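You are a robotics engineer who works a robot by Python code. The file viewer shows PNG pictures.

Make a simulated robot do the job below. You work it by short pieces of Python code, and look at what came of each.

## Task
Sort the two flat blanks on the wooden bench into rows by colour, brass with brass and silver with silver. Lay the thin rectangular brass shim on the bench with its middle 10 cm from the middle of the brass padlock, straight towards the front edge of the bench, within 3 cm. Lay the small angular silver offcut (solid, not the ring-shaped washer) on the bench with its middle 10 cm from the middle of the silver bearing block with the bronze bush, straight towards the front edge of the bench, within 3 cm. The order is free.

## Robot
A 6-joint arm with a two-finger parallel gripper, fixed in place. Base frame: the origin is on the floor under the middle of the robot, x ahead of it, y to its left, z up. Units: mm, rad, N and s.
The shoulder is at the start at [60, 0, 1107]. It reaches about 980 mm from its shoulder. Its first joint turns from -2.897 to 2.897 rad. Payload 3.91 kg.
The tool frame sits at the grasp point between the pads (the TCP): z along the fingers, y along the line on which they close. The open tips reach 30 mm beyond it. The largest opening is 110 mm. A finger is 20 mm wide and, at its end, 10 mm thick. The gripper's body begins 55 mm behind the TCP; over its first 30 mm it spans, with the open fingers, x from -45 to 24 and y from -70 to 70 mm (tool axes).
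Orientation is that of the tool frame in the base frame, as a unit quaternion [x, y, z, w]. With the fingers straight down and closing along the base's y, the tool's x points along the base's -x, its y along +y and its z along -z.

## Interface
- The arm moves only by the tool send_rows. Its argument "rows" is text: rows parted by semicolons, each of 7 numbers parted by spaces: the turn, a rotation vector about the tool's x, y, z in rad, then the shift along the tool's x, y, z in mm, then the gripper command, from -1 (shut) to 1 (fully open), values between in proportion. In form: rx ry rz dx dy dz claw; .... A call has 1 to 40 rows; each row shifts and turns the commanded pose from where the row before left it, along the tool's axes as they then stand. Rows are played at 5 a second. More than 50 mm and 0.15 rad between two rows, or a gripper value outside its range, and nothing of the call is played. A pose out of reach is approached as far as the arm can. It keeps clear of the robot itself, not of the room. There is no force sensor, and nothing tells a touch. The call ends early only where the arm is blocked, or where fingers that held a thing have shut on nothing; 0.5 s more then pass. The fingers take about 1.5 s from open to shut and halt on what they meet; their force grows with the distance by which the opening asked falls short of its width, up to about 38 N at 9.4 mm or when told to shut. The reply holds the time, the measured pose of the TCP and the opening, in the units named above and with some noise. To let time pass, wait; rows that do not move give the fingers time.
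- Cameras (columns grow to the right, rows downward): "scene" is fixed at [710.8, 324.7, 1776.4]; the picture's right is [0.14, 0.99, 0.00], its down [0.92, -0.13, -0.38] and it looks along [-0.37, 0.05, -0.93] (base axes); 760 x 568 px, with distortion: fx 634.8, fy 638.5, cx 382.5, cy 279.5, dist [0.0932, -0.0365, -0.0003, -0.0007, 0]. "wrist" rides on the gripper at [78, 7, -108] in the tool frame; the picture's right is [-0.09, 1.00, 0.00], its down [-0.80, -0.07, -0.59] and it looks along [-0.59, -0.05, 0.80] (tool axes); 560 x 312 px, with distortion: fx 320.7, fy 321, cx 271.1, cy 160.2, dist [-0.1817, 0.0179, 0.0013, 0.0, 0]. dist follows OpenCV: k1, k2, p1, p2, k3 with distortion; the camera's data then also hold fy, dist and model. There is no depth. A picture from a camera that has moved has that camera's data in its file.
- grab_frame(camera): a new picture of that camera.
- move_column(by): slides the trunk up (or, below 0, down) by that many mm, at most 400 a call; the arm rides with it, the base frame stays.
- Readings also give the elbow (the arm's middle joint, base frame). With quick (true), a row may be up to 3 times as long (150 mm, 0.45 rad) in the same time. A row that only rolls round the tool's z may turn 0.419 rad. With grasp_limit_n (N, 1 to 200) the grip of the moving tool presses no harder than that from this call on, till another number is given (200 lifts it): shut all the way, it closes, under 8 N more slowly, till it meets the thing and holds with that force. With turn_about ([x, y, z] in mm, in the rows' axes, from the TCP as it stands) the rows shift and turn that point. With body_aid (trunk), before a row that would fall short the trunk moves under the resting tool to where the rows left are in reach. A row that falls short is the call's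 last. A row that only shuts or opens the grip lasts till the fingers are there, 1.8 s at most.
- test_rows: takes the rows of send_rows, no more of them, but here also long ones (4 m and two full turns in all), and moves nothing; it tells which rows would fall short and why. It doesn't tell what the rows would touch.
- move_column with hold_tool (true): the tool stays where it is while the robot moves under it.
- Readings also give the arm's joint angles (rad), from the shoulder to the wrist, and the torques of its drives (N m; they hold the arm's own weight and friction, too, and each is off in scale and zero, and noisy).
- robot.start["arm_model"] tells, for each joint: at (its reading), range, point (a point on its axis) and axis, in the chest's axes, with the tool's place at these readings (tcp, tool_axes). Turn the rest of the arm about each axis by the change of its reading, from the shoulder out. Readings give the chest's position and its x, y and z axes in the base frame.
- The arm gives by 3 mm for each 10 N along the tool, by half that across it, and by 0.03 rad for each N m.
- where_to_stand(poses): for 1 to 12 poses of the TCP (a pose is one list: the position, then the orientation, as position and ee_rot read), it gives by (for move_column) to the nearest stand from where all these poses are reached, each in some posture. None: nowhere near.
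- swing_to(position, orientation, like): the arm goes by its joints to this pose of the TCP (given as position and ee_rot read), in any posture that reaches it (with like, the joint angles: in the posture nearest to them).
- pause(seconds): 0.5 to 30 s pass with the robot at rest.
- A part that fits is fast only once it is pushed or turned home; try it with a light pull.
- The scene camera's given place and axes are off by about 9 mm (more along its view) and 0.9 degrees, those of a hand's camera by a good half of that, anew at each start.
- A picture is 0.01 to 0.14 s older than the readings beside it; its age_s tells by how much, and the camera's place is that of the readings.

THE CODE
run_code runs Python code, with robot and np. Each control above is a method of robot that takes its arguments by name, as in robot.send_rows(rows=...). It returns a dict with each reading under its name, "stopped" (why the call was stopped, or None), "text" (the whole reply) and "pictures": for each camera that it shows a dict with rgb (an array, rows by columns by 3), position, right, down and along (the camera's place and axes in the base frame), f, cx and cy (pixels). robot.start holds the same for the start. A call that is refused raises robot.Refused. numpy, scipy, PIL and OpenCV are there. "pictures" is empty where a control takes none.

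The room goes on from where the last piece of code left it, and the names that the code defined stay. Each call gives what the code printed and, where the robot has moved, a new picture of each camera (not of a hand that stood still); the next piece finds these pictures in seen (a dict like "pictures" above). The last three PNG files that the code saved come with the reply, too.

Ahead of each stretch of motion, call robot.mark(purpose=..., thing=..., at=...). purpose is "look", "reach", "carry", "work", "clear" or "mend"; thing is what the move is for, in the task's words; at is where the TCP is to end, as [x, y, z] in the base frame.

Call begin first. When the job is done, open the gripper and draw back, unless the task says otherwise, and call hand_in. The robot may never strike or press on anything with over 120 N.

Request:
begin()

```text
The code runs in /workdir/runs/start0.
time_s: 0.0
position: [394.4, 90.0, 1147.9]
ee_rot: [0.0, 1.0, 0.0, 0.0]
width: 110.1
joint angles: [-0.262, -0.073, 0.0, 2.178, 0.0, 1.037, 0.262]
joint torques: [0.05, -5.81, -0.43, -8.63, 0.01, 0.08, 0.07]
elbow: [68.2, 1.4, 1508.2]
trunk travel left (down, up): [-532.0, 78.0]
chest position: [0.3, 0.8, 1107.1]
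chest axes: [[1.0, 0.0, 0.0], [0.0, 1.0, 0.0], [0.0, 0.0, 1.0]]
at 0 s; pictures: scene, wrist
```

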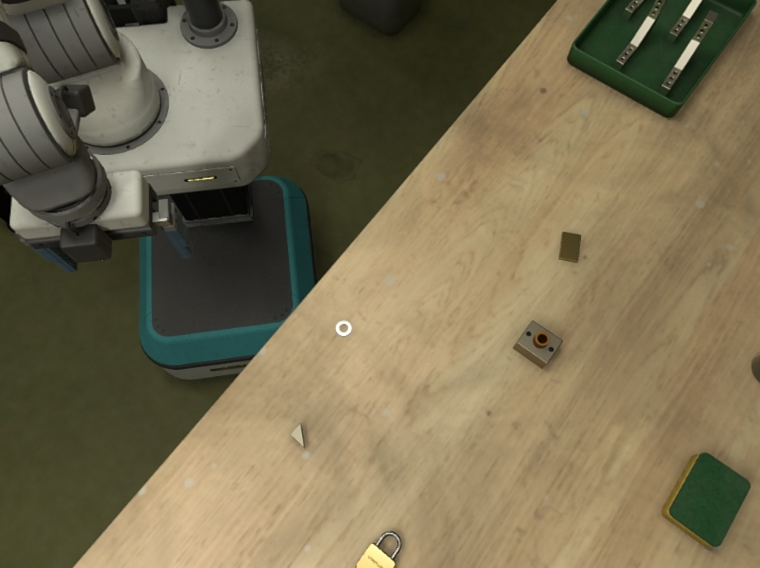

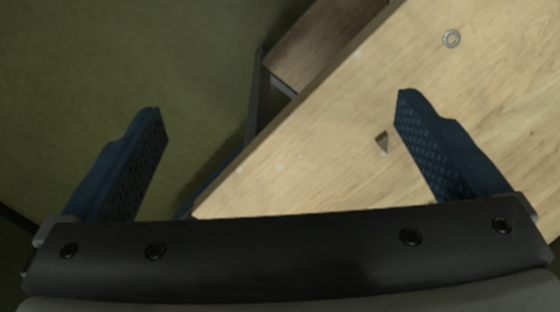

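```python
import cv2, numpy as np
from PIL import Image
S=robot.start
print(S.keys())
for k,v in S.items():
    if k not in('pictures',): print(k,v)
for c,p in S['pictures'].items():
    print(c,{k:v for k,v in p.items() if k!='rgb'})
sc=S['pictures']['scene']; wr=S['pictures']['wrist']
Image.fromarray(sc['rgb']).resize((1520,1136),Image.LANCZOS).save('s.png')
Image.fromarray(wr['rgb']).resize((1680,936),Image.LANCZOS).save('w.png')
```

```text
dict_keys(['stopped', 'text', 'time_s', 'position', 'ee_rot', 'width', 'joint angles', 'joint torques', 'elbow', 'trunk travel left (down, up)', 'chest position', 'chest axes', 'pictures', 'arm_model'])
stopped None
text time_s: 0.0
position: [394.4, 90.0, 1147.9]
ee_rot: [0.0, 1.0, 0.0, 0.0]
width: 110.1
joint angles: [-0.262, -0.073, 0.0, 2.178, 0.0, 1.037, 0.262]
joint torques: [0.05, -5.81, -0.43, -8.63, 0.01, 0.08, 0.07]
elbow: [68.2, 1.4, 1508.2]
trunk travel left (down, up): [-532.0, 78.0]
chest position: [0.3, 0.8, 1107.1]
chest axes: [[1.0, 0.0, 0.0], [0.0, 1.0, 0.0], [0.0, 0.0, 1.0]]
time_s 0.0
position [394.4, 90.0, 1147.9]
ee_rot [0.0, 1.0, 0.0, 0.0]
width 110.1
joint angles [-0.262, -0.073, 0.0, 2.178, 0.0, 1.037, 0.262]
joint torques [0.05, -5.81, -0.43, -8.63, 0.01, 0.08, 0.07]
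elbow [68.2, 1.4, 1508.2]
trunk travel left (down, up) [-532.0, 78.0]
chest position [0.3, 0.8, 1107.1]
chest axes [[1.0, 0.0, 0.0], [0.0, 1.0, 0.0], [0.0, 0.0, 1.0]]
arm_model {'at': [-0.26162, -0.07295, 0.0, 2.17852, -0.00017, 1.03603, 0.26162], 'range': [[-2.86234, 2.86234], [-1.46608, 2.05949], [0.0, 0.0], [0.03491, 2.56563], [-2.86234, 2.86234], [-2.00713, 2.00713], [-3.00197, 3.00197]], 'point': [[60.0, 0.0, -159.8], [60.0, 0.0, 0.2], [51.5, -2.3, 119.8], [68.2, 2.2, 401.8], [185.2, 33.5, 374.0], [394.3, 89.5, 245.8], [394.3, 89.5, 175.8]], 'axis': [[0.0, 0.0, -1.0], [-0.2587, 0.966, 0.0], [0.0, 0.0, 0.0], [-0.2587, 0.966, 0.0], [0.8312, 0.2226, -0.5095], [-0.2588, 0.9659, -0.0001], [0.0001, 0.0, -1.0]], 'slides': [False, False, False, False, False, False, False], 'tcp': [394.3, 89.5, 40.8], 'tool_axes': [[-1.0, -0.0001, -0.0001], [-0.0001, 1.0, 0.0], [0.0001, 0.0, -1.0]]}
scene {'position': array([ 710.8,  324.7, 1776.4]), 'right': array([0.1357, 0.9907, 0.    ]), 'down': array([ 0.9184, -0.1258, -0.3751]), 'along': array([-0.3716,  0.0509, -0.927 ]), 'f': 634.8, 'cx': 382.5, 'cy': 279.5, 'fy': 638.5, 'dist': array([ 0.0932, -0.0365, -0.0003, -0.0007,  0.    ]), 'model': 'radial', 'age_s': 0.105}
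wrist {'position': array([ 317.1,   96.3, 1257.3]), 'right': array([ 0.0895,  0.996 , -0.0014]), 'down': array([ 0.801 , -0.0712,  0.5944]), 'along': array([ 0.592 , -0.0543, -0.8042]), 'f': 320.7, 'cx': 271.1, 'cy': 160.2, 'fy': 321.0, 'dist': array([-0.1817,  0.0179,  0.0013,  0.    ,  0.    ]), 'model': 'radial', 'age_s': 0.103}
at 0 s; pictures: s.png, w.png
```

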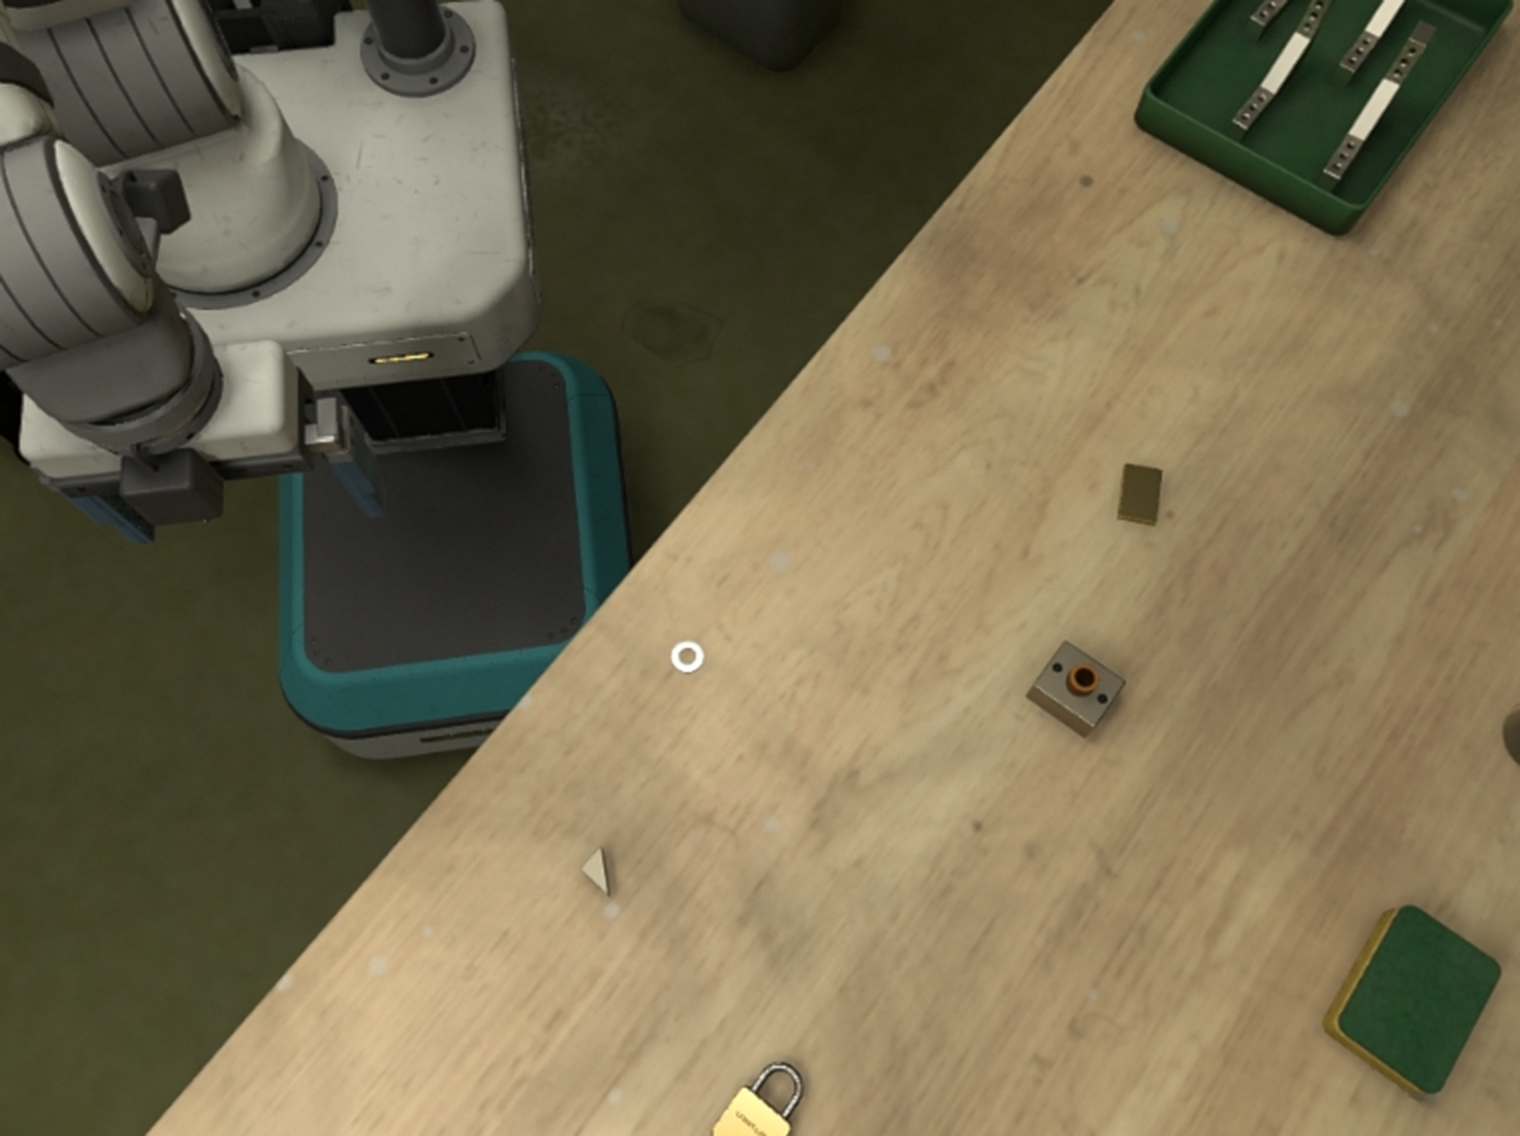

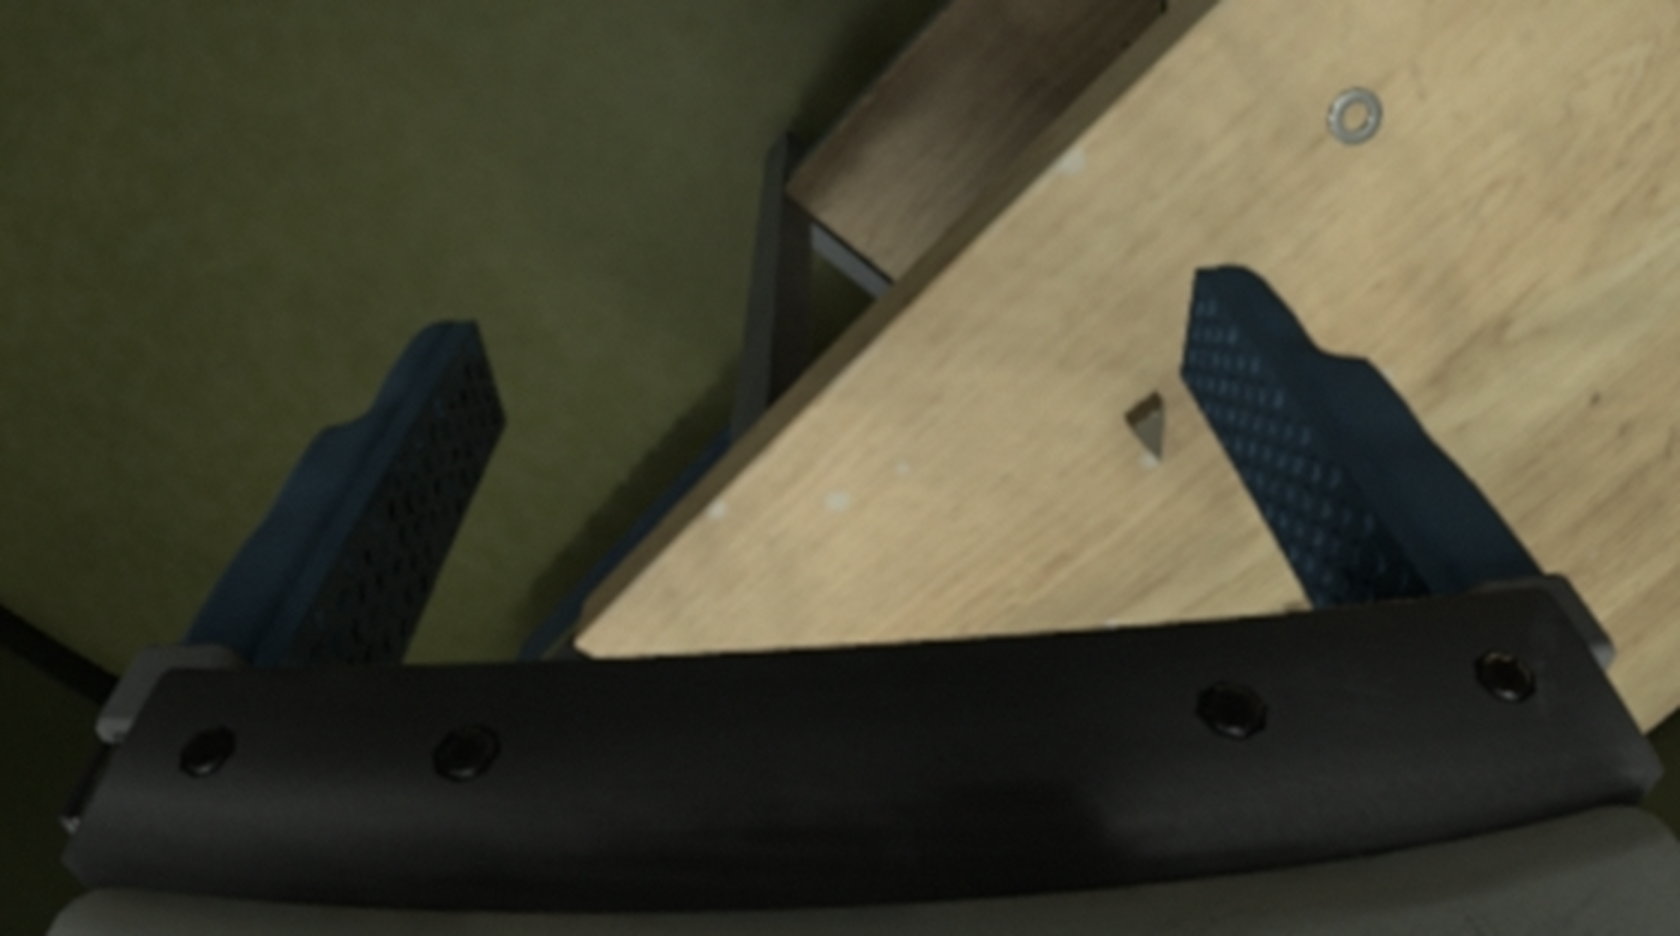

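```python
from scipy.spatial.transform import Rotation as Rot
def ray(p,u,v):
    K=np.array([[p['f'],0,p['cx']],[0,p.get('fy',p['f']),p['cy']],[0,0,1]])
    n=cv2.undistortPointsIter(np.array([[[u,v]]],float),K,np.array(p['dist'],float),None,None,(3,100,1e-9))[0,0]
    d=n[0]*np.array(p['right'])+n[1]*np.array(p['down'])+np.array(p['along'])
    return np.array(p['position'],float),d/np.linalg.norm(d)
def onz(p,u,v,z):
    o,d=ray(p,u,v); return o+d*(z-o[2])/d[2]
def proj(p,X):
    X=np.atleast_2d(X).astype(float)-np.array(p['position'])
    R=np.array([p['right'],p['down'],p['along']]); c=X@R.T
    K=np.array([[p['f'],0,p['cx']],[0,p.get('fy',p['f']),p['cy']],[0,0,1]])
    return cv2.projectPoints(c,np.zeros(3),np.zeros(3),K,np.array(p['dist'],float))[0][:,0]
def tri(rs):
    A=np.zeros((3,3));b=np.zeros(3)
    for o,d in rs:
        M=np.eye(3)-np.outer(d,d);A+=M;b+=M@o
    X=np.linalg.solve(A,b)
    return X,[round(float(np.linalg.norm(np.cross(X-o,d))),1) for o,d in rs]
def s2(u,v): return ((u+.5)/2-.5,(v+.5)/2-.5)
def w3(u,v): return ((u+.5)/3-.5,(v+.5)/3-.5)
pairs={'washer':((687,656),(1354,115)),'spot1':((611,911),(1150,461)),'spot2':((377,965),(837,500)),'spot3':((428,931),(903,467)),'spot4':((284,983),(716,510)),'spot5':((525,704),(1072,161)),'dark':((977,826),(1596,398))}
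for k,(a,b) in pairs.items():
    print(k,*tri([ray(sc,*s2(*a)),ray(wr,*w3(*b))]))
def crop(p,u,v,r,name,k=10):
    im=Image.fromarray(p['rgb']).crop((u-r,v-r,u+r,v+r)).resize((2*r*k,2*r*k),Image.BICUBIC); 
    if name: im.save(name)
    return im
ims=[crop(sc,298,436,25,None),crop(sc,570,247,25,None),crop(wr,382,142,25,None)]
Image.fromarray(np.hstack([np.array(i) for i in ims])).save('c.png')
ims=[crop(sc,538,344,35,None),crop(sc,380,545,35,None)]
Image.fromarray(np.hstack([np.array(i) for i in ims])).save('d.png')
```

```text
washer [423.6287275 305.0988106 889.3213003] [1.7, 1.7]
spot1 [592.45535374 234.82490342 885.33206489] [0.8, 0.8]
spot2 [603.54808611  80.65842295 884.9323745 ] [0.6, 0.6]
spot3 [586.9712551  113.78113218 884.24655044] [0.3, 0.3]
spot4 [605.5488374   20.54823534 883.47732357] [0.5, 0.5]
spot5 [441.51763456 186.92321628 887.45516829] [0.2, 0.2]
dark [571.80439759 490.64093906 883.73171151] [2.6, 2.6]
at 0 s; pictures: c.png, d.png
```

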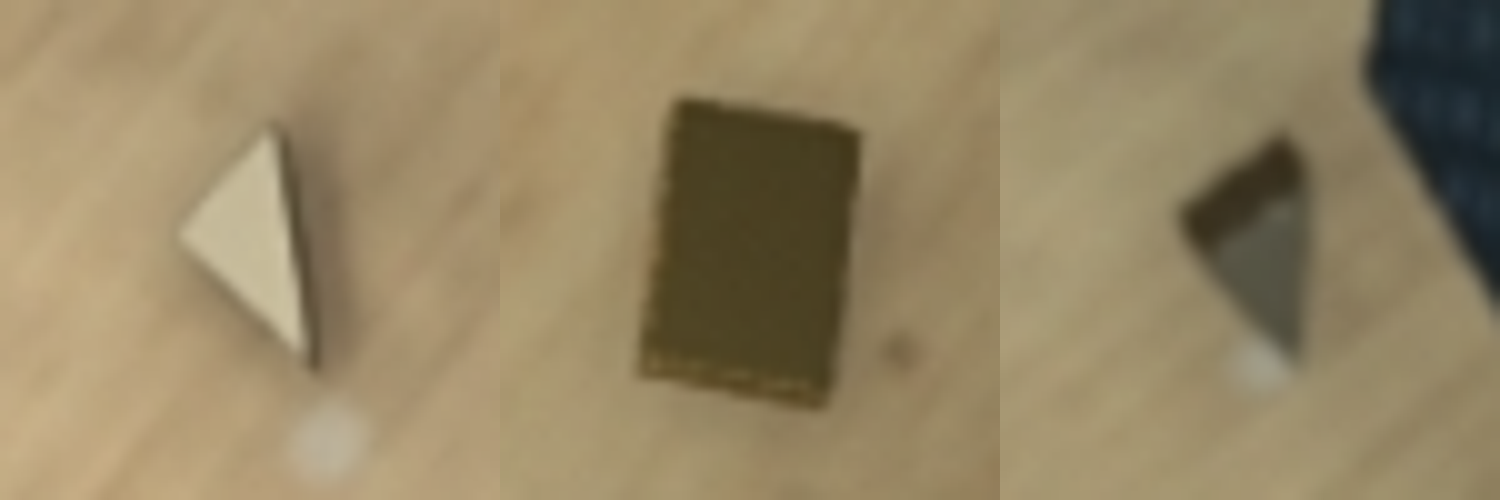

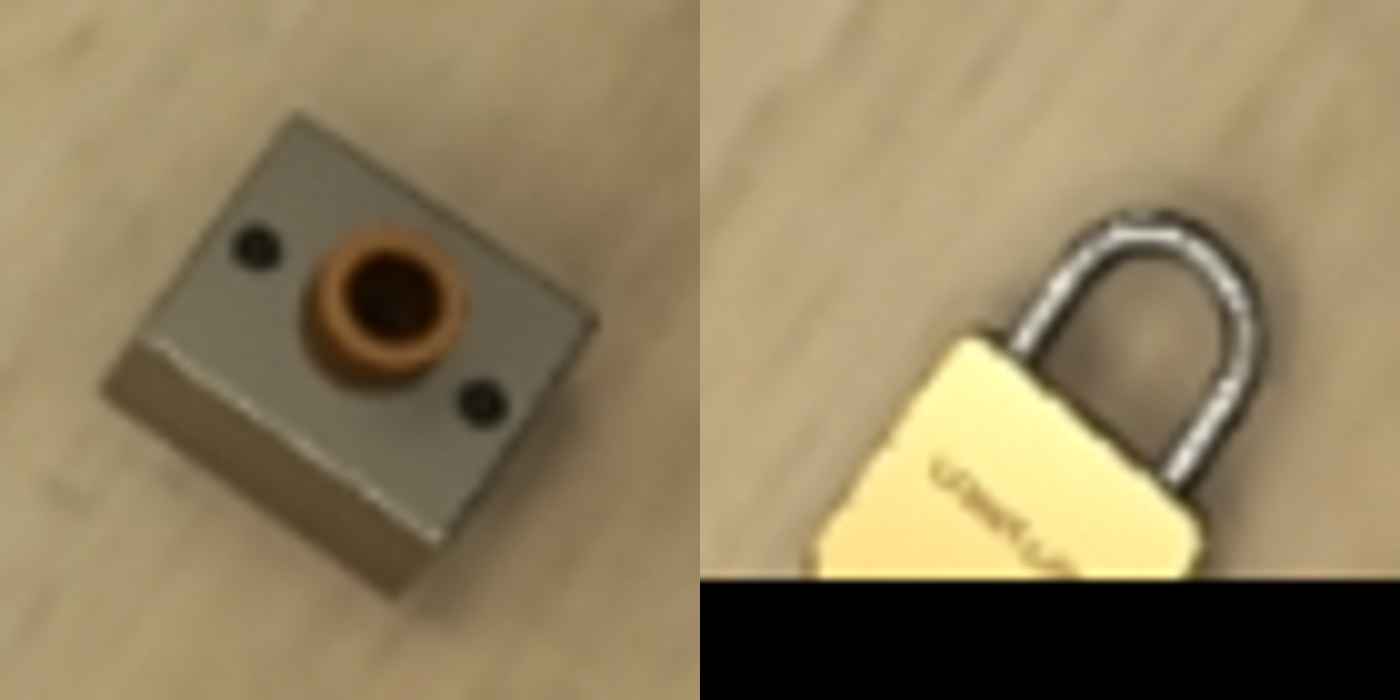

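```python
np.set_printoptions(precision=2,suppress=True)
Z=885
def cp(u0,v0,r,x,y,k=10): return (u0-r+(x+.5)/k-.5, v0-r+(y+.5)/k-.5)
print('offcut scene top')
T=[onz(sc,*cp(298,436,25,x,y),Z+8) for x,y in[(272,123),(178,236),(310,368)]]
for t in T: print(t)
print([np.linalg.norm(T[i]-T[i-1]) for i in range(3)])
print('offcut wrist')
for x,y in [(305,190),(205,255),(300,365)]: print(onz(wr,*cp(382,142,25,x,y),Z+8))
for x,y in [(285,132),(180,210)]: print(onz(wr,*cp(382,142,25,x,y),Z))
print('shim')
Q=[onz(sc,*cp(570,247,25,x,y),Z+4) for x,y in[(175,97),(362,128),(332,388),(142,355)]]
for t in Q: print(t)
print([np.linalg.norm(Q[i]-Q[i-1]) for i in range(4)],np.mean(Q,0))
print(onz(sc,*cp(570,247,25,328,408),Z),onz(sc,*cp(570,247,25,138,375),Z))
print('block')
for h in (20,25,30):
  B=[onz(sc,*cp(538,344,35,x,y),Z+h) for x,y in[(295,110),(600,315),(440,545),(140,335)]]
  print(h,np.array(B),np.mean(B,0))
print(onz(sc,*cp(538,344,35,395,600),Z),onz(sc,*cp(538,344,35,100,390),Z))
print('padlock')
for x,y in [(265,330),(510,520),(110,550)]: print(onz(sc,*cp(380,545,35,x,y),Z+15))
print(onz(sc,*cp(380,545,35,520,235),Z+8))
print('edge')
E=np.array([onz(sc,*s2(u,v),Z) for u,v in[(1114,0),(636,565),(146,1135)]]);print(E)
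e=E[0]-E[2];e/=np.linalg.norm(e);print(e,np.degrees(np.arctan2(e[1],e[0])))
E2=np.array([onz(wr,*w3(u,v),Z) for u,v in[(1222,0),(578,640)]]);print(E2);e2=E2[0]-E2[1];print(np.degrees(np.arctan2(e2[1],e2[0])))
```

```text
offcut scene top
[549.79 232.5  893.  ]
[562.93 218.67 893.  ]
[582.63 234.92 893.  ]
[np.float64(32.93323301475927), np.float64(19.078704611345692), np.float64(25.537543257624808)]
offcut wrist
[557.45 233.62 893.  ]
[567.09 220.47 893.  ]
[587.12 236.48 893.  ]
[552.94 232.63 885.  ]
[564.68 218.8  885.  ]
shim
[313.57 658.97 889.  ]
[322.69 685.82 889.  ]
[364.42 670.6  889.  ]
[355.2  643.77 889.  ]
[np.float64(44.31793601893645), np.float64(28.358292345456654), np.float64(44.416429563805316), np.float64(28.374690139898284)] [338.97 664.79 889.  ]
[365.99 670.75 885.  ] [356.75 643.83 885.  ]
block
20 [[451.84 577.13 905.  ]
 [487.21 612.68 905.  ]
 [516.64 582.66 905.  ]
 [481.56 548.   905.  ]] [484.31 580.12 905.  ]
25 [[453.32 575.68 910.  ]
 [488.49 611.03 910.  ]
 [517.76 581.18 910.  ]
 [482.88 546.72 910.  ]] [485.61 578.65 910.  ]
30 [[454.81 574.23 915.  ]
 [489.78 609.37 915.  ]
 [518.87 579.69 915.  ]
 [484.19 545.44 915.  ]] [486.91 577.19 915.  ]
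[519.14 580.4  885.  ] [483.56 545.65 885.  ]
padlock
[710.08 310.32 900.  ]
[735.32 337.86 900.  ]
[731.78 288.1  900.  ]
[703.69 343.9  893.  ]
edge
[[-137.41  756.7   885.  ]
 [ 344.62  276.15  885.  ]
 [ 682.37  -60.91  885.  ]]
[-0.71  0.71  0.  ] 135.07627115778143
[[380.33 244.04 885.  ]
 [688.8  -70.01 885.  ]]
134.48554902884572
at 0 s; pictures: none, as the robot has not moved
```

```python
R0=Rot.from_quat([0,1,0,0])
def Ry(deg): return Rot.from_euler('z',deg,degrees=True)*R0
cmd={'p':np.array([394.4,90.0,1147.9]),'yaw':0.0,'w':110.0}
def claw(w): return float(np.clip(w/55-1,-1,1))
def mkrows(pts):
    p=cmd['p'].copy();y=cmd['yaw'];out=[]
    for q,yy,w in pts:
        Ra=Ry(y);rv=(Ra.inv()*Ry(yy)).as_rotvec();d=Ra.inv().apply(np.array(q)-p)
        out.append(' '.join(f'{x:.5f}' for x in rv)+' '+' '.join(f'{x:.3f}' for x in d)+f' {claw(w):.4f}')
        p=np.array(q,float);y=yy
    return '; '.join(out)
from math import comb
def bez(ctrl,yaw,w,n,wfrac=(0,1),yfrac=(0,1)):
    C=np.array([cmd['p']]+list(ctrl),float);m=len(C)-1
    t=np.linspace(0,1,600);P=sum(comb(m,i)*np.outer(t**i*(1-t)**(m-i),C[i]) for i in range(m+1))
    s=np.r_[0,np.cumsum(np.linalg.norm(np.diff(P,axis=0),axis=1))];pts=[]
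    for k in range(1,n+1):
        u=k/n;a=u*u*(3-2*u)
        q=np.array([np.interp(a*s[-1],s,P[:,j]) for j in range(3)])
        fy=np.clip((a-yfrac[0])/(yfrac[1]-yfrac[0]),0,1);fw=np.clip((u-wfrac[0])/(wfrac[1]-wfrac[0]),0,1)
        pts.append((q,cmd['yaw']+(yaw-cmd['yaw'])*fy,cmd['w']+(w-cmd['w'])*fw))
    return pts
log=[]
def play(pts,**kw):
    r=robot.send_rows(rows=mkrows(pts),**kw)
    cmd['p']=np.array(pts[-1][0],float);cmd['yaw']=pts[-1][1];cmd['w']=pts[-1][2]
    print(r['text']);print('stopped',r['stopped'],'cmd',cmd);log.append(r);return r
pts=bez([(540,208,1110),(564,227,975)],4.5,50,12,wfrac=(0,.8))
print(mkrows(pts))
print(robot.test_rows(rows=mkrows(pts))['text'])
print(robot.where_to_stand(poses=[[564,227,916]+list(Ry(4.5).as_quat()),[415,507,916]+list(Ry(-8).as_quat()),[339,665,916]+list(Ry(-20).as_quat()),[659,246,916]+list(Ry(-45).as_quat())])['text'])
def avg(cam,n=6):
    rs=[robot.grab_frame(camera=cam) for _ in range(n)]
    ps=[r['pictures'][cam] for r in rs]
    p=dict(ps[-1]);p['rgb']=np.clip(np.mean([q['rgb'].astype(float) for q in ps],0)+.5,0,255).astype(np.uint8)
    for k in('position','right','down','along'): p[k]=np.mean([q[k] for q in ps],0)
    p['all']=rs
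    return p
W0=avg('wrist');S0=avg('scene')
print(W0['all'][0]['text'],[r['pictures']['wrist']['position'] for r in W0['all']])
```

```text
0.00000 0.00000 -0.00155 -4.427 3.587 1.182 0.8864; 0.00000 0.00000 -0.00427 -12.201 9.855 3.582 0.7727; 0.00000 0.00000 -0.00645 -18.310 14.658 6.357 0.6591; 0.00000 0.00000 -0.00809 -22.634 17.874 9.793 0.5455; 0.00000 0.00000 -0.00918 -24.962 19.376 13.987 0.4318; 0.00000 0.00000 -0.00973 -25.021 19.039 18.731 0.3182; 0.00000 0.00000 -0.00973 -22.635 16.856 23.279 0.2045; 0.00000 0.00000 -0.00918 -18.127 13.201 26.253 0.0909; 0.00000 0.00000 -0.00809 -12.625 8.991 26.189 -0.0227; 0.00000 0.00000 -0.00645 -7.567 5.274 22.468 -0.0909; 0.00000 0.00000 -0.00427 -3.774 2.581 15.421 -0.0909; 0.00000 0.00000 -0.00155 -1.130 0.762 5.657 -0.0909
every row is in reach
by: 0.0
taken [array([ 317.1,   96.3, 1257.3]), array([ 317.1,   96.3, 1257.3]), array([ 317.1,   96.3, 1257.3]), array([ 317.1,   96.3, 1257.3]), array([ 317.1,   96.3, 1257.3]), array([ 317.1,   96.3, 1257.3])]
at 0 s; pictures: scene, wrist
```

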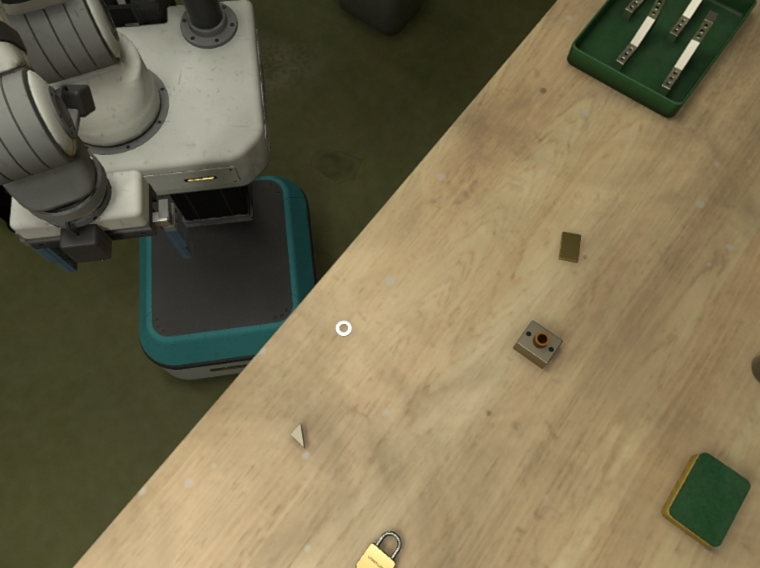

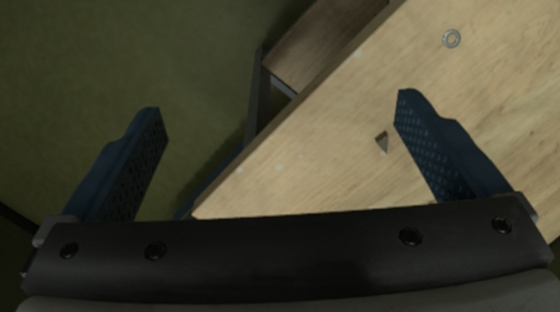

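```python
robot.mark(purpose='reach',thing='small angular silver offcut',at=[564,227,917])
pts=bez([(545,212,1100),(564,227,965)],4.5,46,12,wfrac=(0,.8))
r=play(pts)
W1=avg('wrist');S1=avg('scene')
print({k:v for k,v in W1.items() if k not in('rgb','all')})
Image.fromarray(W1['rgb']).resize((1680,936),Image.LANCZOS).save('w.png')
Image.fromarray(S1['rgb']).resize((1520,1136),Image.LANCZOS).save('s.png')
```

```text
time_s: 2.9
position: [564.9, 226.1, 966.9]
ee_rot: [-0.039, 0.999, -0.001, 0.0]
width: 45.7
joint angles: [-0.422, 0.63, 0.0, 1.733, -0.003, 0.778, 0.346]
joint torques: [0.48, -14.87, -0.21, -7.32, 0.08, -0.09, -0.01]
elbow: [303.4, 109.1, 1410.3]
joints allow a turn about the tool's z of: [2.618, -3.316]
trunk travel left (down, up): [-532.0, 78.0]
chest position: [0.3, 0.8, 1107.1]
chest axes: [[1.0, 0.0, 0.0], [0.0, 1.0, 0.0], [0.0, 0.0, 1.0]]
stopped None cmd {'p': array([564., 227., 965.]), 'yaw': np.float64(4.5), 'w': np.float64(46.0)}
{'position': array([ 486.1,  227.3, 1074.2]), 'right': array([ 0.01,  1.  , -0.  ]), 'down': array([ 0.8 , -0.01,  0.6 ]), 'along': array([ 0.6 , -0.01, -0.8 ]), 'f': 320.7, 'cx': 271.1, 'cy': 160.2, 'fy': 321.0, 'dist': array([-0.18,  0.02,  0.  ,  0.  ,  0.  ]), 'model': 'radial', 'age_s': 0.111}
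at 3 s; pictures: scene, wrist, w.png, s.png
```

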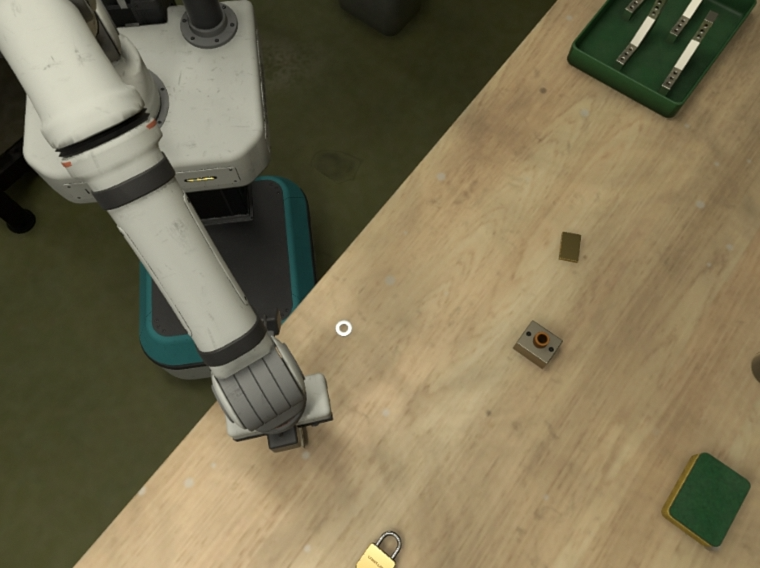

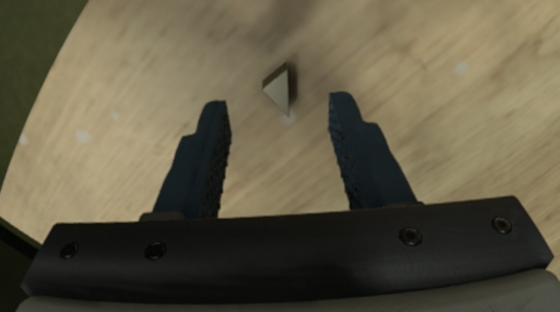

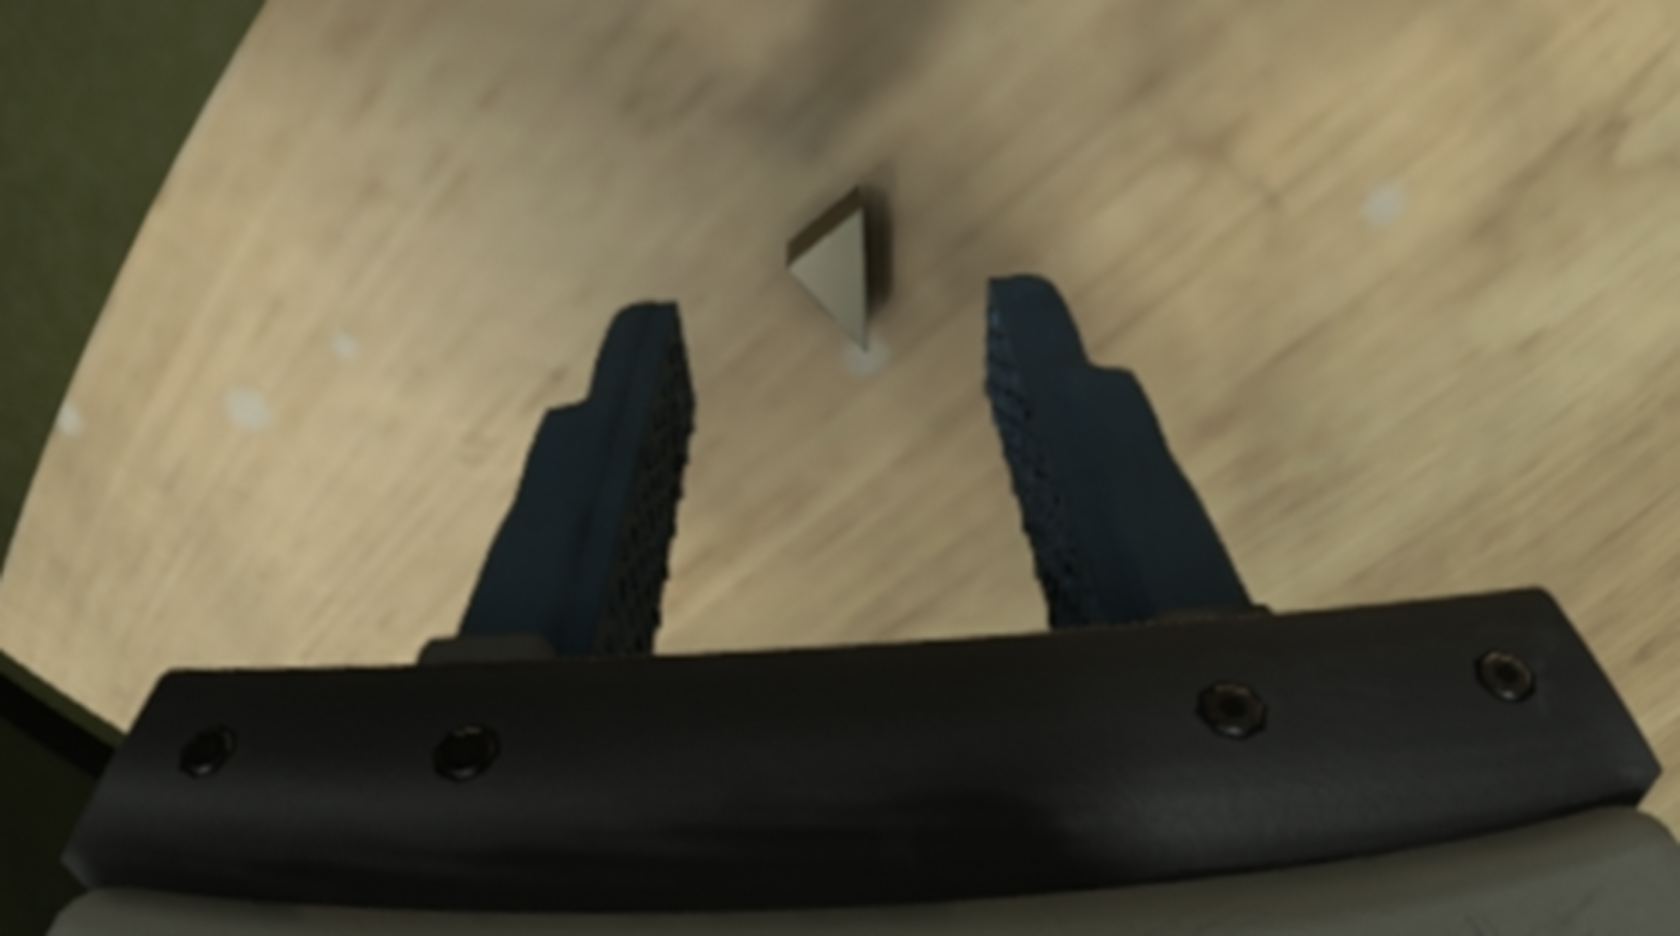

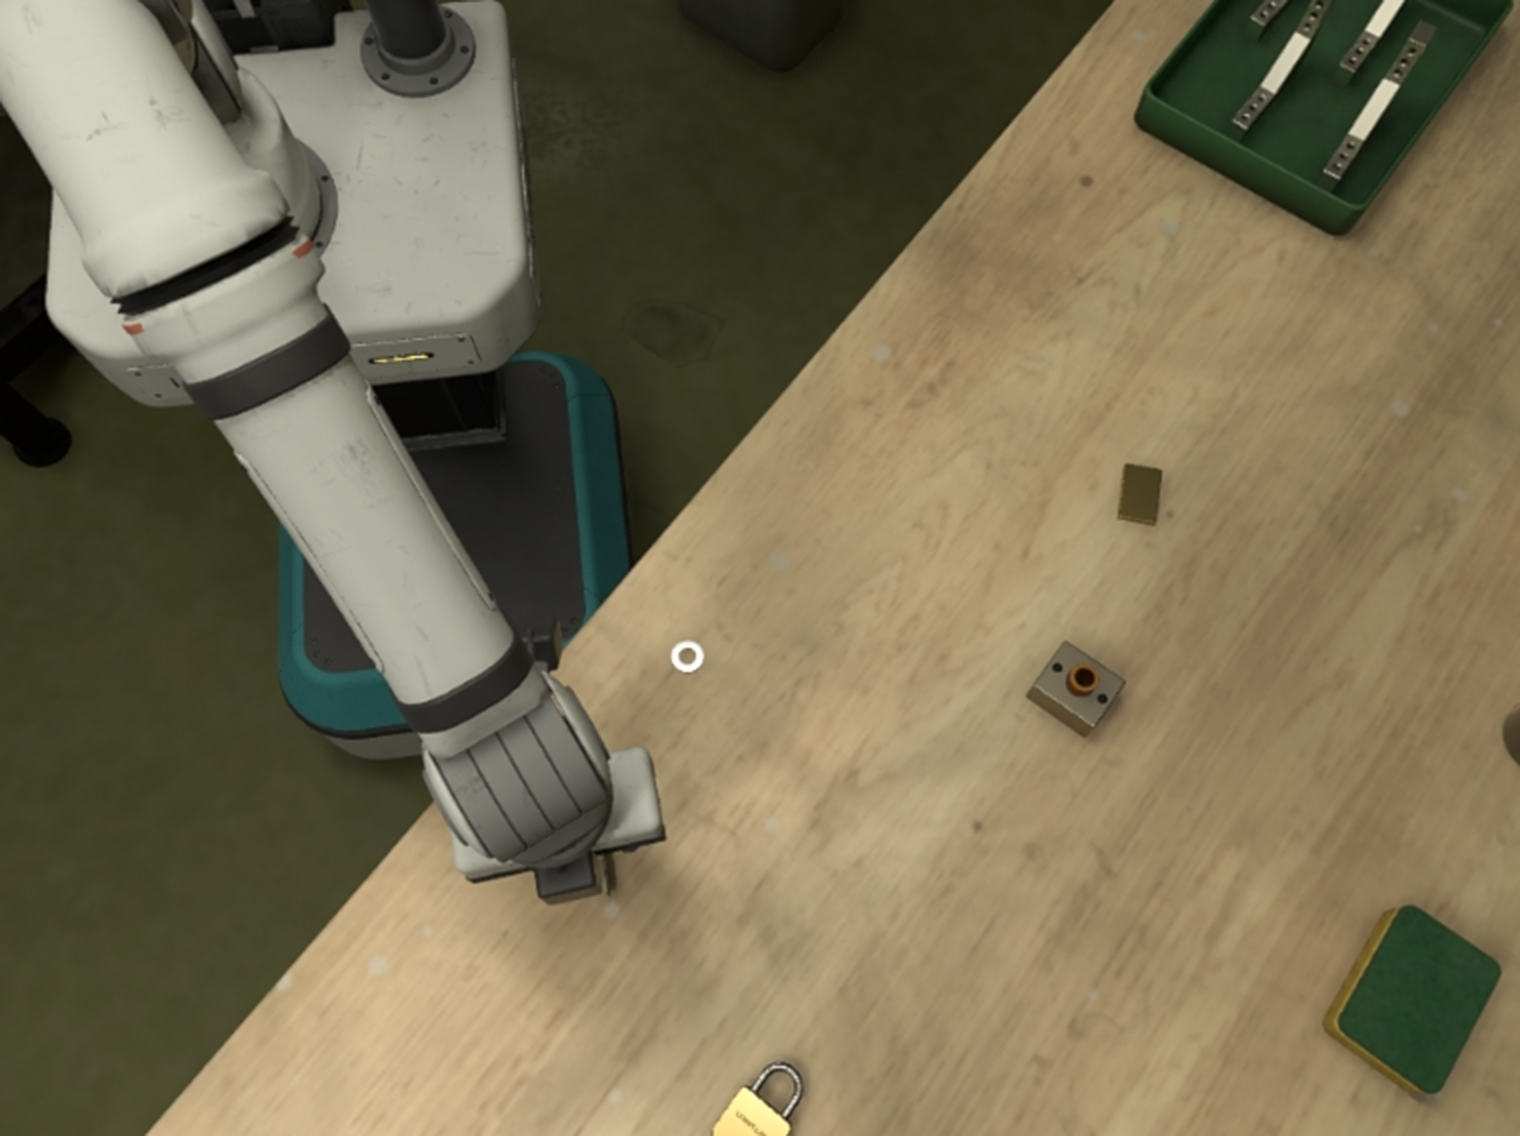

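```python
def gcrop(p,u,v,r,k=10,g=0.6):
    a=np.array(crop(p,u,v,r,None,k)).astype(float)/255
    return (a**g*255).astype(np.uint8)
top=np.hstack([gcrop(W0,160,122,28),gcrop(W0,400,106,28)]);bot=np.hstack([gcrop(W1,224,116,28),gcrop(W1,334,110,28)])
Image.fromarray(np.vstack([top,bot])).save('c.png')
def toolcam(p,pos,R):
    q=dict(p);q['position']=R.inv().apply(p['position']-np.array(pos))
    for k in('right','down','along'): q[k]=R.inv().apply(p[k])
    return q
t0=toolcam(W0,S['position'],Rot.from_quat(S['ee_rot']));t1=toolcam(W1,r['position'],Rot.from_quat(r['ee_rot']))
np.set_printoptions(precision=4)
for t in(t0,t1): print([t[k] for k in('position','right','down','along')])
print(r['pictures'].keys(), [ (q['pictures']['wrist']['position'],q.get('position')) for q in W1['all']])
np.set_printoptions(precision=2)
for w in(110,45.8):
    print(w,proj(t0,[[x,y*w/2,30] for y in(-1,1) for x in(10,-10)]))
def rect(p,z,x0,x1,y0,y1,res=1.0):
    xs=np.arange(x0,x1,res);ys=np.arange(y0,y1,res)
    X,Y=np.meshgrid(xs,ys,indexing='ij');P=np.c_[X.ravel(),Y.ravel(),np.full(X.size,z)]
    uv=proj(p,P).astype(np.float32)
    c=(P-p['position'])@np.array([p['right'],p['down'],p['along']]).T
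    bad=(c[:,2]<=0)|(np.hypot(c[:,0],c[:,1])/np.abs(c[:,2])>1.5);uv[bad]=-100
    uv=uv.reshape(X.shape+(2,))
    return cv2.remap(p['rgb'],uv[...,0],uv[...,1],cv2.INTER_CUBIC),uv
Image.fromarray(np.hstack([rect(p,885,350,800,0,520)[0] for p in(S0,W0,W1)])).save('d.png')
```

```text
[array([  77.3,    6.3, -109.4]), array([-0.0895,  0.996 ,  0.0014]), array([-0.801 , -0.0712, -0.5944]), array([-0.592 , -0.0543,  0.8042])]
[array([  78.475 ,    7.125 , -107.3083]), array([-0.0868,  0.9963,  0.0001]), array([-0.8003, -0.0698, -0.5954]), array([-0.5931, -0.0518,  0.8035])]
dict_keys([]) [(array([ 486.1,  227.3, 1074.2]), None), (array([ 486.1,  227.3, 1074.2]), None), (array([ 486.1,  227.3, 1074.2]), None), (array([ 486.1,  227.3, 1074.2]), None), (array([ 486.1,  227.3, 1074.2]), None), (array([ 486.1,  227.3, 1074.2]), None)]
110 [[160.93 110.82]
 [171.21 144.09]
 [384.77  92.87]
 [380.85 128.38]]
45.8 [[223.82 104.6 ]
 [230.39 139.22]
 [318.84  96.94]
 [319.14 132.56]]
at 3 s; pictures: c.png, d.png
```

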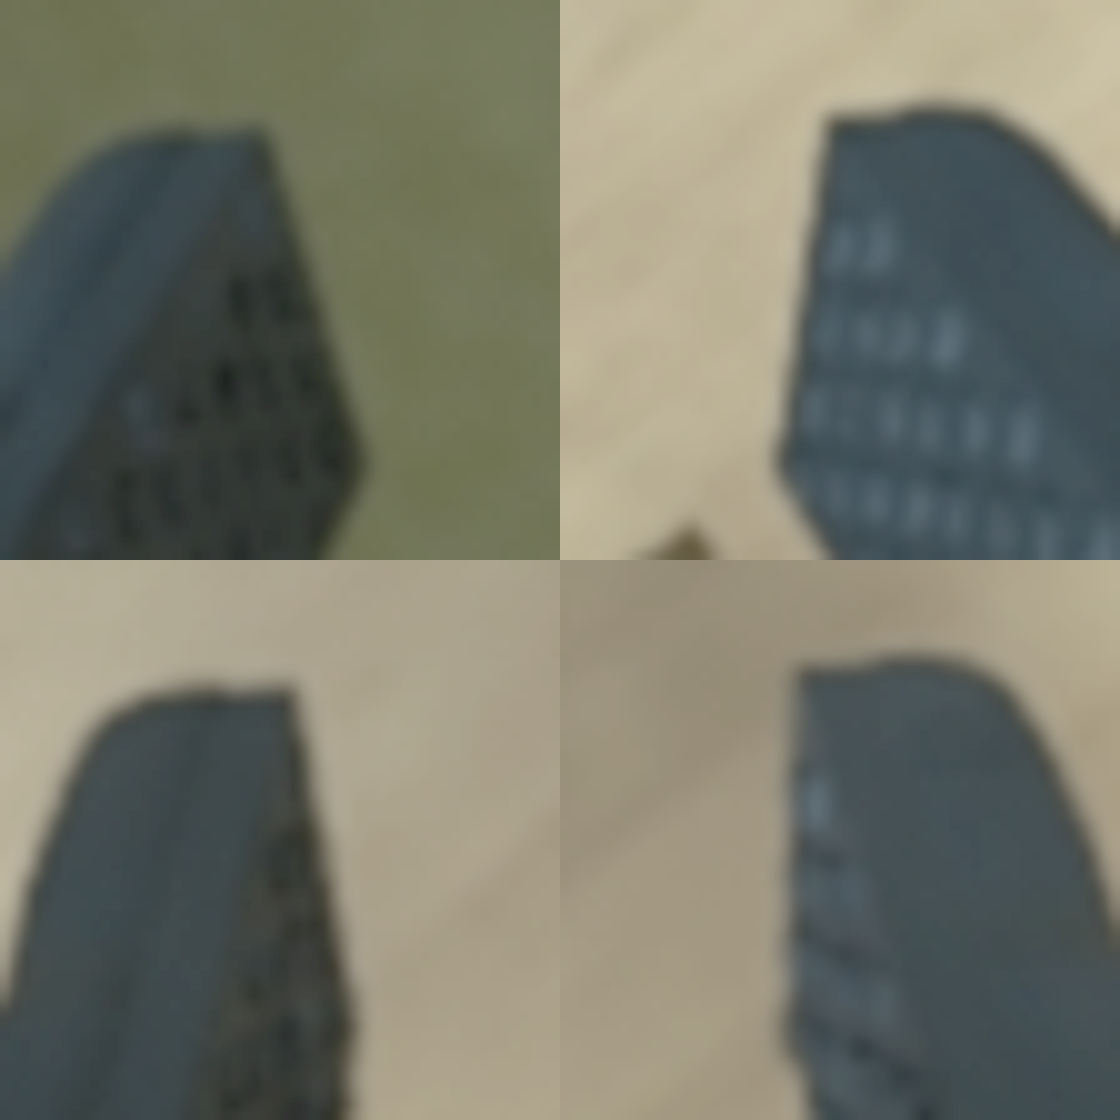

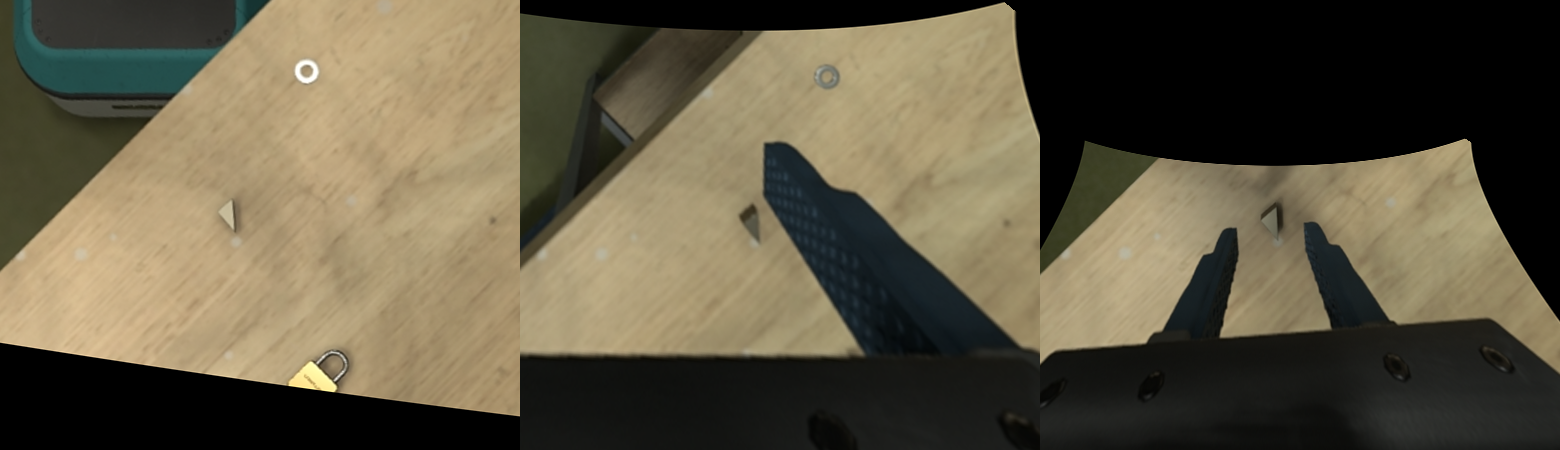

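```python
from scipy.optimize import least_squares
def woodmask(rgb):
    a=cv2.GaussianBlur(rgb,(0,0),1).astype(int)
    return (a[...,0]>95)&(a[...,0]-a[...,2]>22)&(a[...,0]>=a[...,1])
def match(pa,pb,z,box,excl=(),res=1.0,h=16,sr=12,step=14,thr=0.7,s1=1.2,s2_=6):
    A,ua=rect(pa,z,*box,res);B,ub=rect(pb,z,*box,res)
    def prep(I):
        m=woodmask(I)
        for (x,y,rr) in excl:
            X,Y=np.meshgrid(np.arange(m.shape[0])*res+box[0],np.arange(m.shape[1])*res+box[2],indexing='ij');m&=np.hypot(X-x,Y-y)>rr
        m=cv2.erode(m.astype(np.uint8),np.ones((7,7),np.uint8)).astype(np.float32)
        g=np.log(I.astype(np.float32).mean(2)+5)
        f=lambda s:cv2.GaussianBlur(g*m,(0,0),s)/(cv2.GaussianBlur(m,(0,0),s)+1e-4)
        return (f(s1/res)-f(s2_/res))*m,m
    a,ma=prep(A);b,mb=prep(B);out=[]
    for i in range(h+sr,a.shape[0]-h-sr-1,step):
        for j in range(h+sr,a.shape[1]-h-sr-1,step):
            if box[0]+i*res+box[2]+j*res<640: continue
            if ma[i-h:i+h+1,j-h:j+h+1].mean()<.9 or mb[i-h:i+h+1,j-h:j+h+1].mean()<.9: continue
            c=cv2.matchTemplate(b[i-h-sr:i+h+sr+1,j-h-sr:j+h+sr+1],a[i-h:i+h+1,j-h:j+h+1],cv2.TM_CCOEFF_NORMED)
            k,l=np.unravel_index(c.argmax(),c.shape)
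            if c[k,l]<thr or min(k,l)==0 or max(k,l)==2*sr: continue
            n=c[k-1:k+2,l-1:l+2];g=np.array([n[2,1]-n[0,1],n[1,2]-n[1,0]])/2
            xy=(n[2,2]+n[0,0]-n[0,2]-n[2,0])/4
            H=np.array([[n[2,1]+n[0,1]-2*n[1,1],xy],[xy,n[1,2]+n[1,0]-2*n[1,1]]]);d=-np.linalg.solve(H,g)
            if np.abs(d).max()>1.2: continue
            P=np.array([box[0]+i*res,box[2]+j*res,z]);Q=P+np.array([k-sr+d[0],l-sr+d[1],0])*res
            out.append(np.r_[proj(pa,P)[0],proj(pb,Q)[0]])
    return np.array(out)
ex=[(566,229,24),(725,320,45),(424,305,20),(486,578,45),(339,665,35)]
box=(350,800,0,560)
views={'S0':S0,'W0':W0,'W1':W1}
M={('W0','S0'):match(W0,S0,885,box,ex),('W1','S0'):match(W1,S0,885,box,ex,step=10),('W1','W0'):match(W1,W0,885,box,ex,step=10)}
print({k:len(v) for k,v in M.items()})
def und(p,uv):
    K=np.array([[p['f'],0,p['cx']],[0,p['fy'],p['cy']],[0,0,1]])
    n=cv2.undistortPointsIter(np.array(uv,float).reshape(-1,1,2),K,np.array(p['dist'],float),None,None,(3,100,1e-9))[:,0]
    return np.c_[n,np.ones(len(n))]
def RM(p): return np.array([p['right'],p['down'],p['along']]).T
def adj(p,d):
    q={k:v for k,v in p.items() if k!='all'};R=RM(p);q['position']=p['position']+R@d[:3];R=R@Rot.from_rotvec(d[3:6]).as_matrix()
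    q['right'],q['down'],q['along']=R.T;return q
def hit(p,uv,z):
    d=und(p,uv)@RM(p).T;return p['position']+d*((z-p['position'][2])/d[:,2])[:,None]
tn=dict(t0);tn['position']=np.array([77.8,6.7,-108.5])
for k in('right','down','along'): tn[k]=(t0[k]+t1[k])/2
tips=[(110,1,-1,cp(160,122,28,266,130)),(110,-1,-1,cp(160,122,28,368,462)),(110,1,1,cp(400,106,28,828-560,116)),(110,-1,1,cp(400,106,28,777-560,468)),
(45.8,1,-1,cp(224,116,28,298,686-560)),(45.8,-1,-1,cp(224,116,28,357,1030-560)),(45.8,1,1,cp(334,110,28,795-560,665-560)),(45.8,-1,1,cp(334,110,28,784-560,1025-560))]
def solve(M,views):
    wn=[k for k in views if k[0]=='W']
    def cams(x):
        c={'S0':adj(views['S0'],x[6:12])}
        for i,k in enumerate(wn): c[k]=adj(adj(views[k],x[:6]),x[15+6*i:21+6*i])
        return c
    def res(x):
        c=cams(x);o=[]
        for (a,b),m in M.items():
            if len(m): o.append(((hit(c[a],m[:,:2],x[12])-hit(c[b],m[:,2:],x[12]))[:,:2]/0.6).ravel())
        t=adj(tn,x[:6])
        o.append(np.concatenate([(proj(t,[sx*x[13],sy*(w/2+x[14]),30])[0]-uv)/0.5 for w,sx,sy,uv in tips]))
        o+= [x[:3]/4,x[3:6]/.007,x[6:9]/9,x[9:12]/.012,[(x[13]-10)/1,x[14]/.7]]
        for i in range(len(wn)): o+=[x[15+6*i:18+6*i]/.5,x[18+6*i:21+6*i]/.0015]
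        return np.concatenate(o)
    x=np.zeros(15+6*len(wn));x[12]=885;x[13]=10
    s=least_squares(res,x,loss='soft_l1',f_scale=1.5,x_scale='jac');x=s.x
    sd=np.sqrt(np.diag(np.linalg.inv(s.jac.T@s.jac)))
    print('wrist',x[:3],np.degrees(x[3:6]),'scene',x[6:9],np.degrees(x[9:12]),'Z',x[12],sd[12],'finger',x[13:15],'rms',np.sqrt(np.mean(s.fun**2)))
    print('per view',[(k,x[15+6*i:18+6*i],x[18+6*i:21+6*i]*1e3) for i,k in enumerate(wn)])
    t=adj(tn,x[:6]);print('cam in tool',t['position'],[proj(t,[sx*x[13],sy*(w/2+x[14]),30])[0]-uv for w,sx,sy,uv in tips])
    return x,cams(x)
x,C=solve(M,views)
Image.fromarray(gcrop(W1,280,90,40,12,0.8)).save('c.png')
```

```text
{('W0', 'S0'): 416, ('W1', 'S0'): 357, ('W1', 'W0'): 227}
wrist [-4.02  0.83  9.16] [-0.36  0.4  -0.24] scene [-0.5   2.96 15.26] [-0.68 -0.06 -0.04] Z 877.9032241448353 1.1763129790856601 finger [9.36 0.56] rms 0.4727549307841049
per view [('W0', array([-0.03, -0.78,  0.33]), array([ 0.03,  1.73, -0.35])), ('W1', array([ 0.01,  0.86, -0.36]), array([-0.24, -1.14,  0.26]))]
cam in tool [  72.06    2.16 -101.63] [array([ 0.01, -0.18]), array([-0.08, -0.04]), array([-0.14, -0.18]), array([-0.09, -0.16]), array([-0.06, -0.09]), array([0.17, 0.22]), array([-0.1 ,  0.45]), array([0.28, 0.03])]
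at 3 s; pictures: c.png
```

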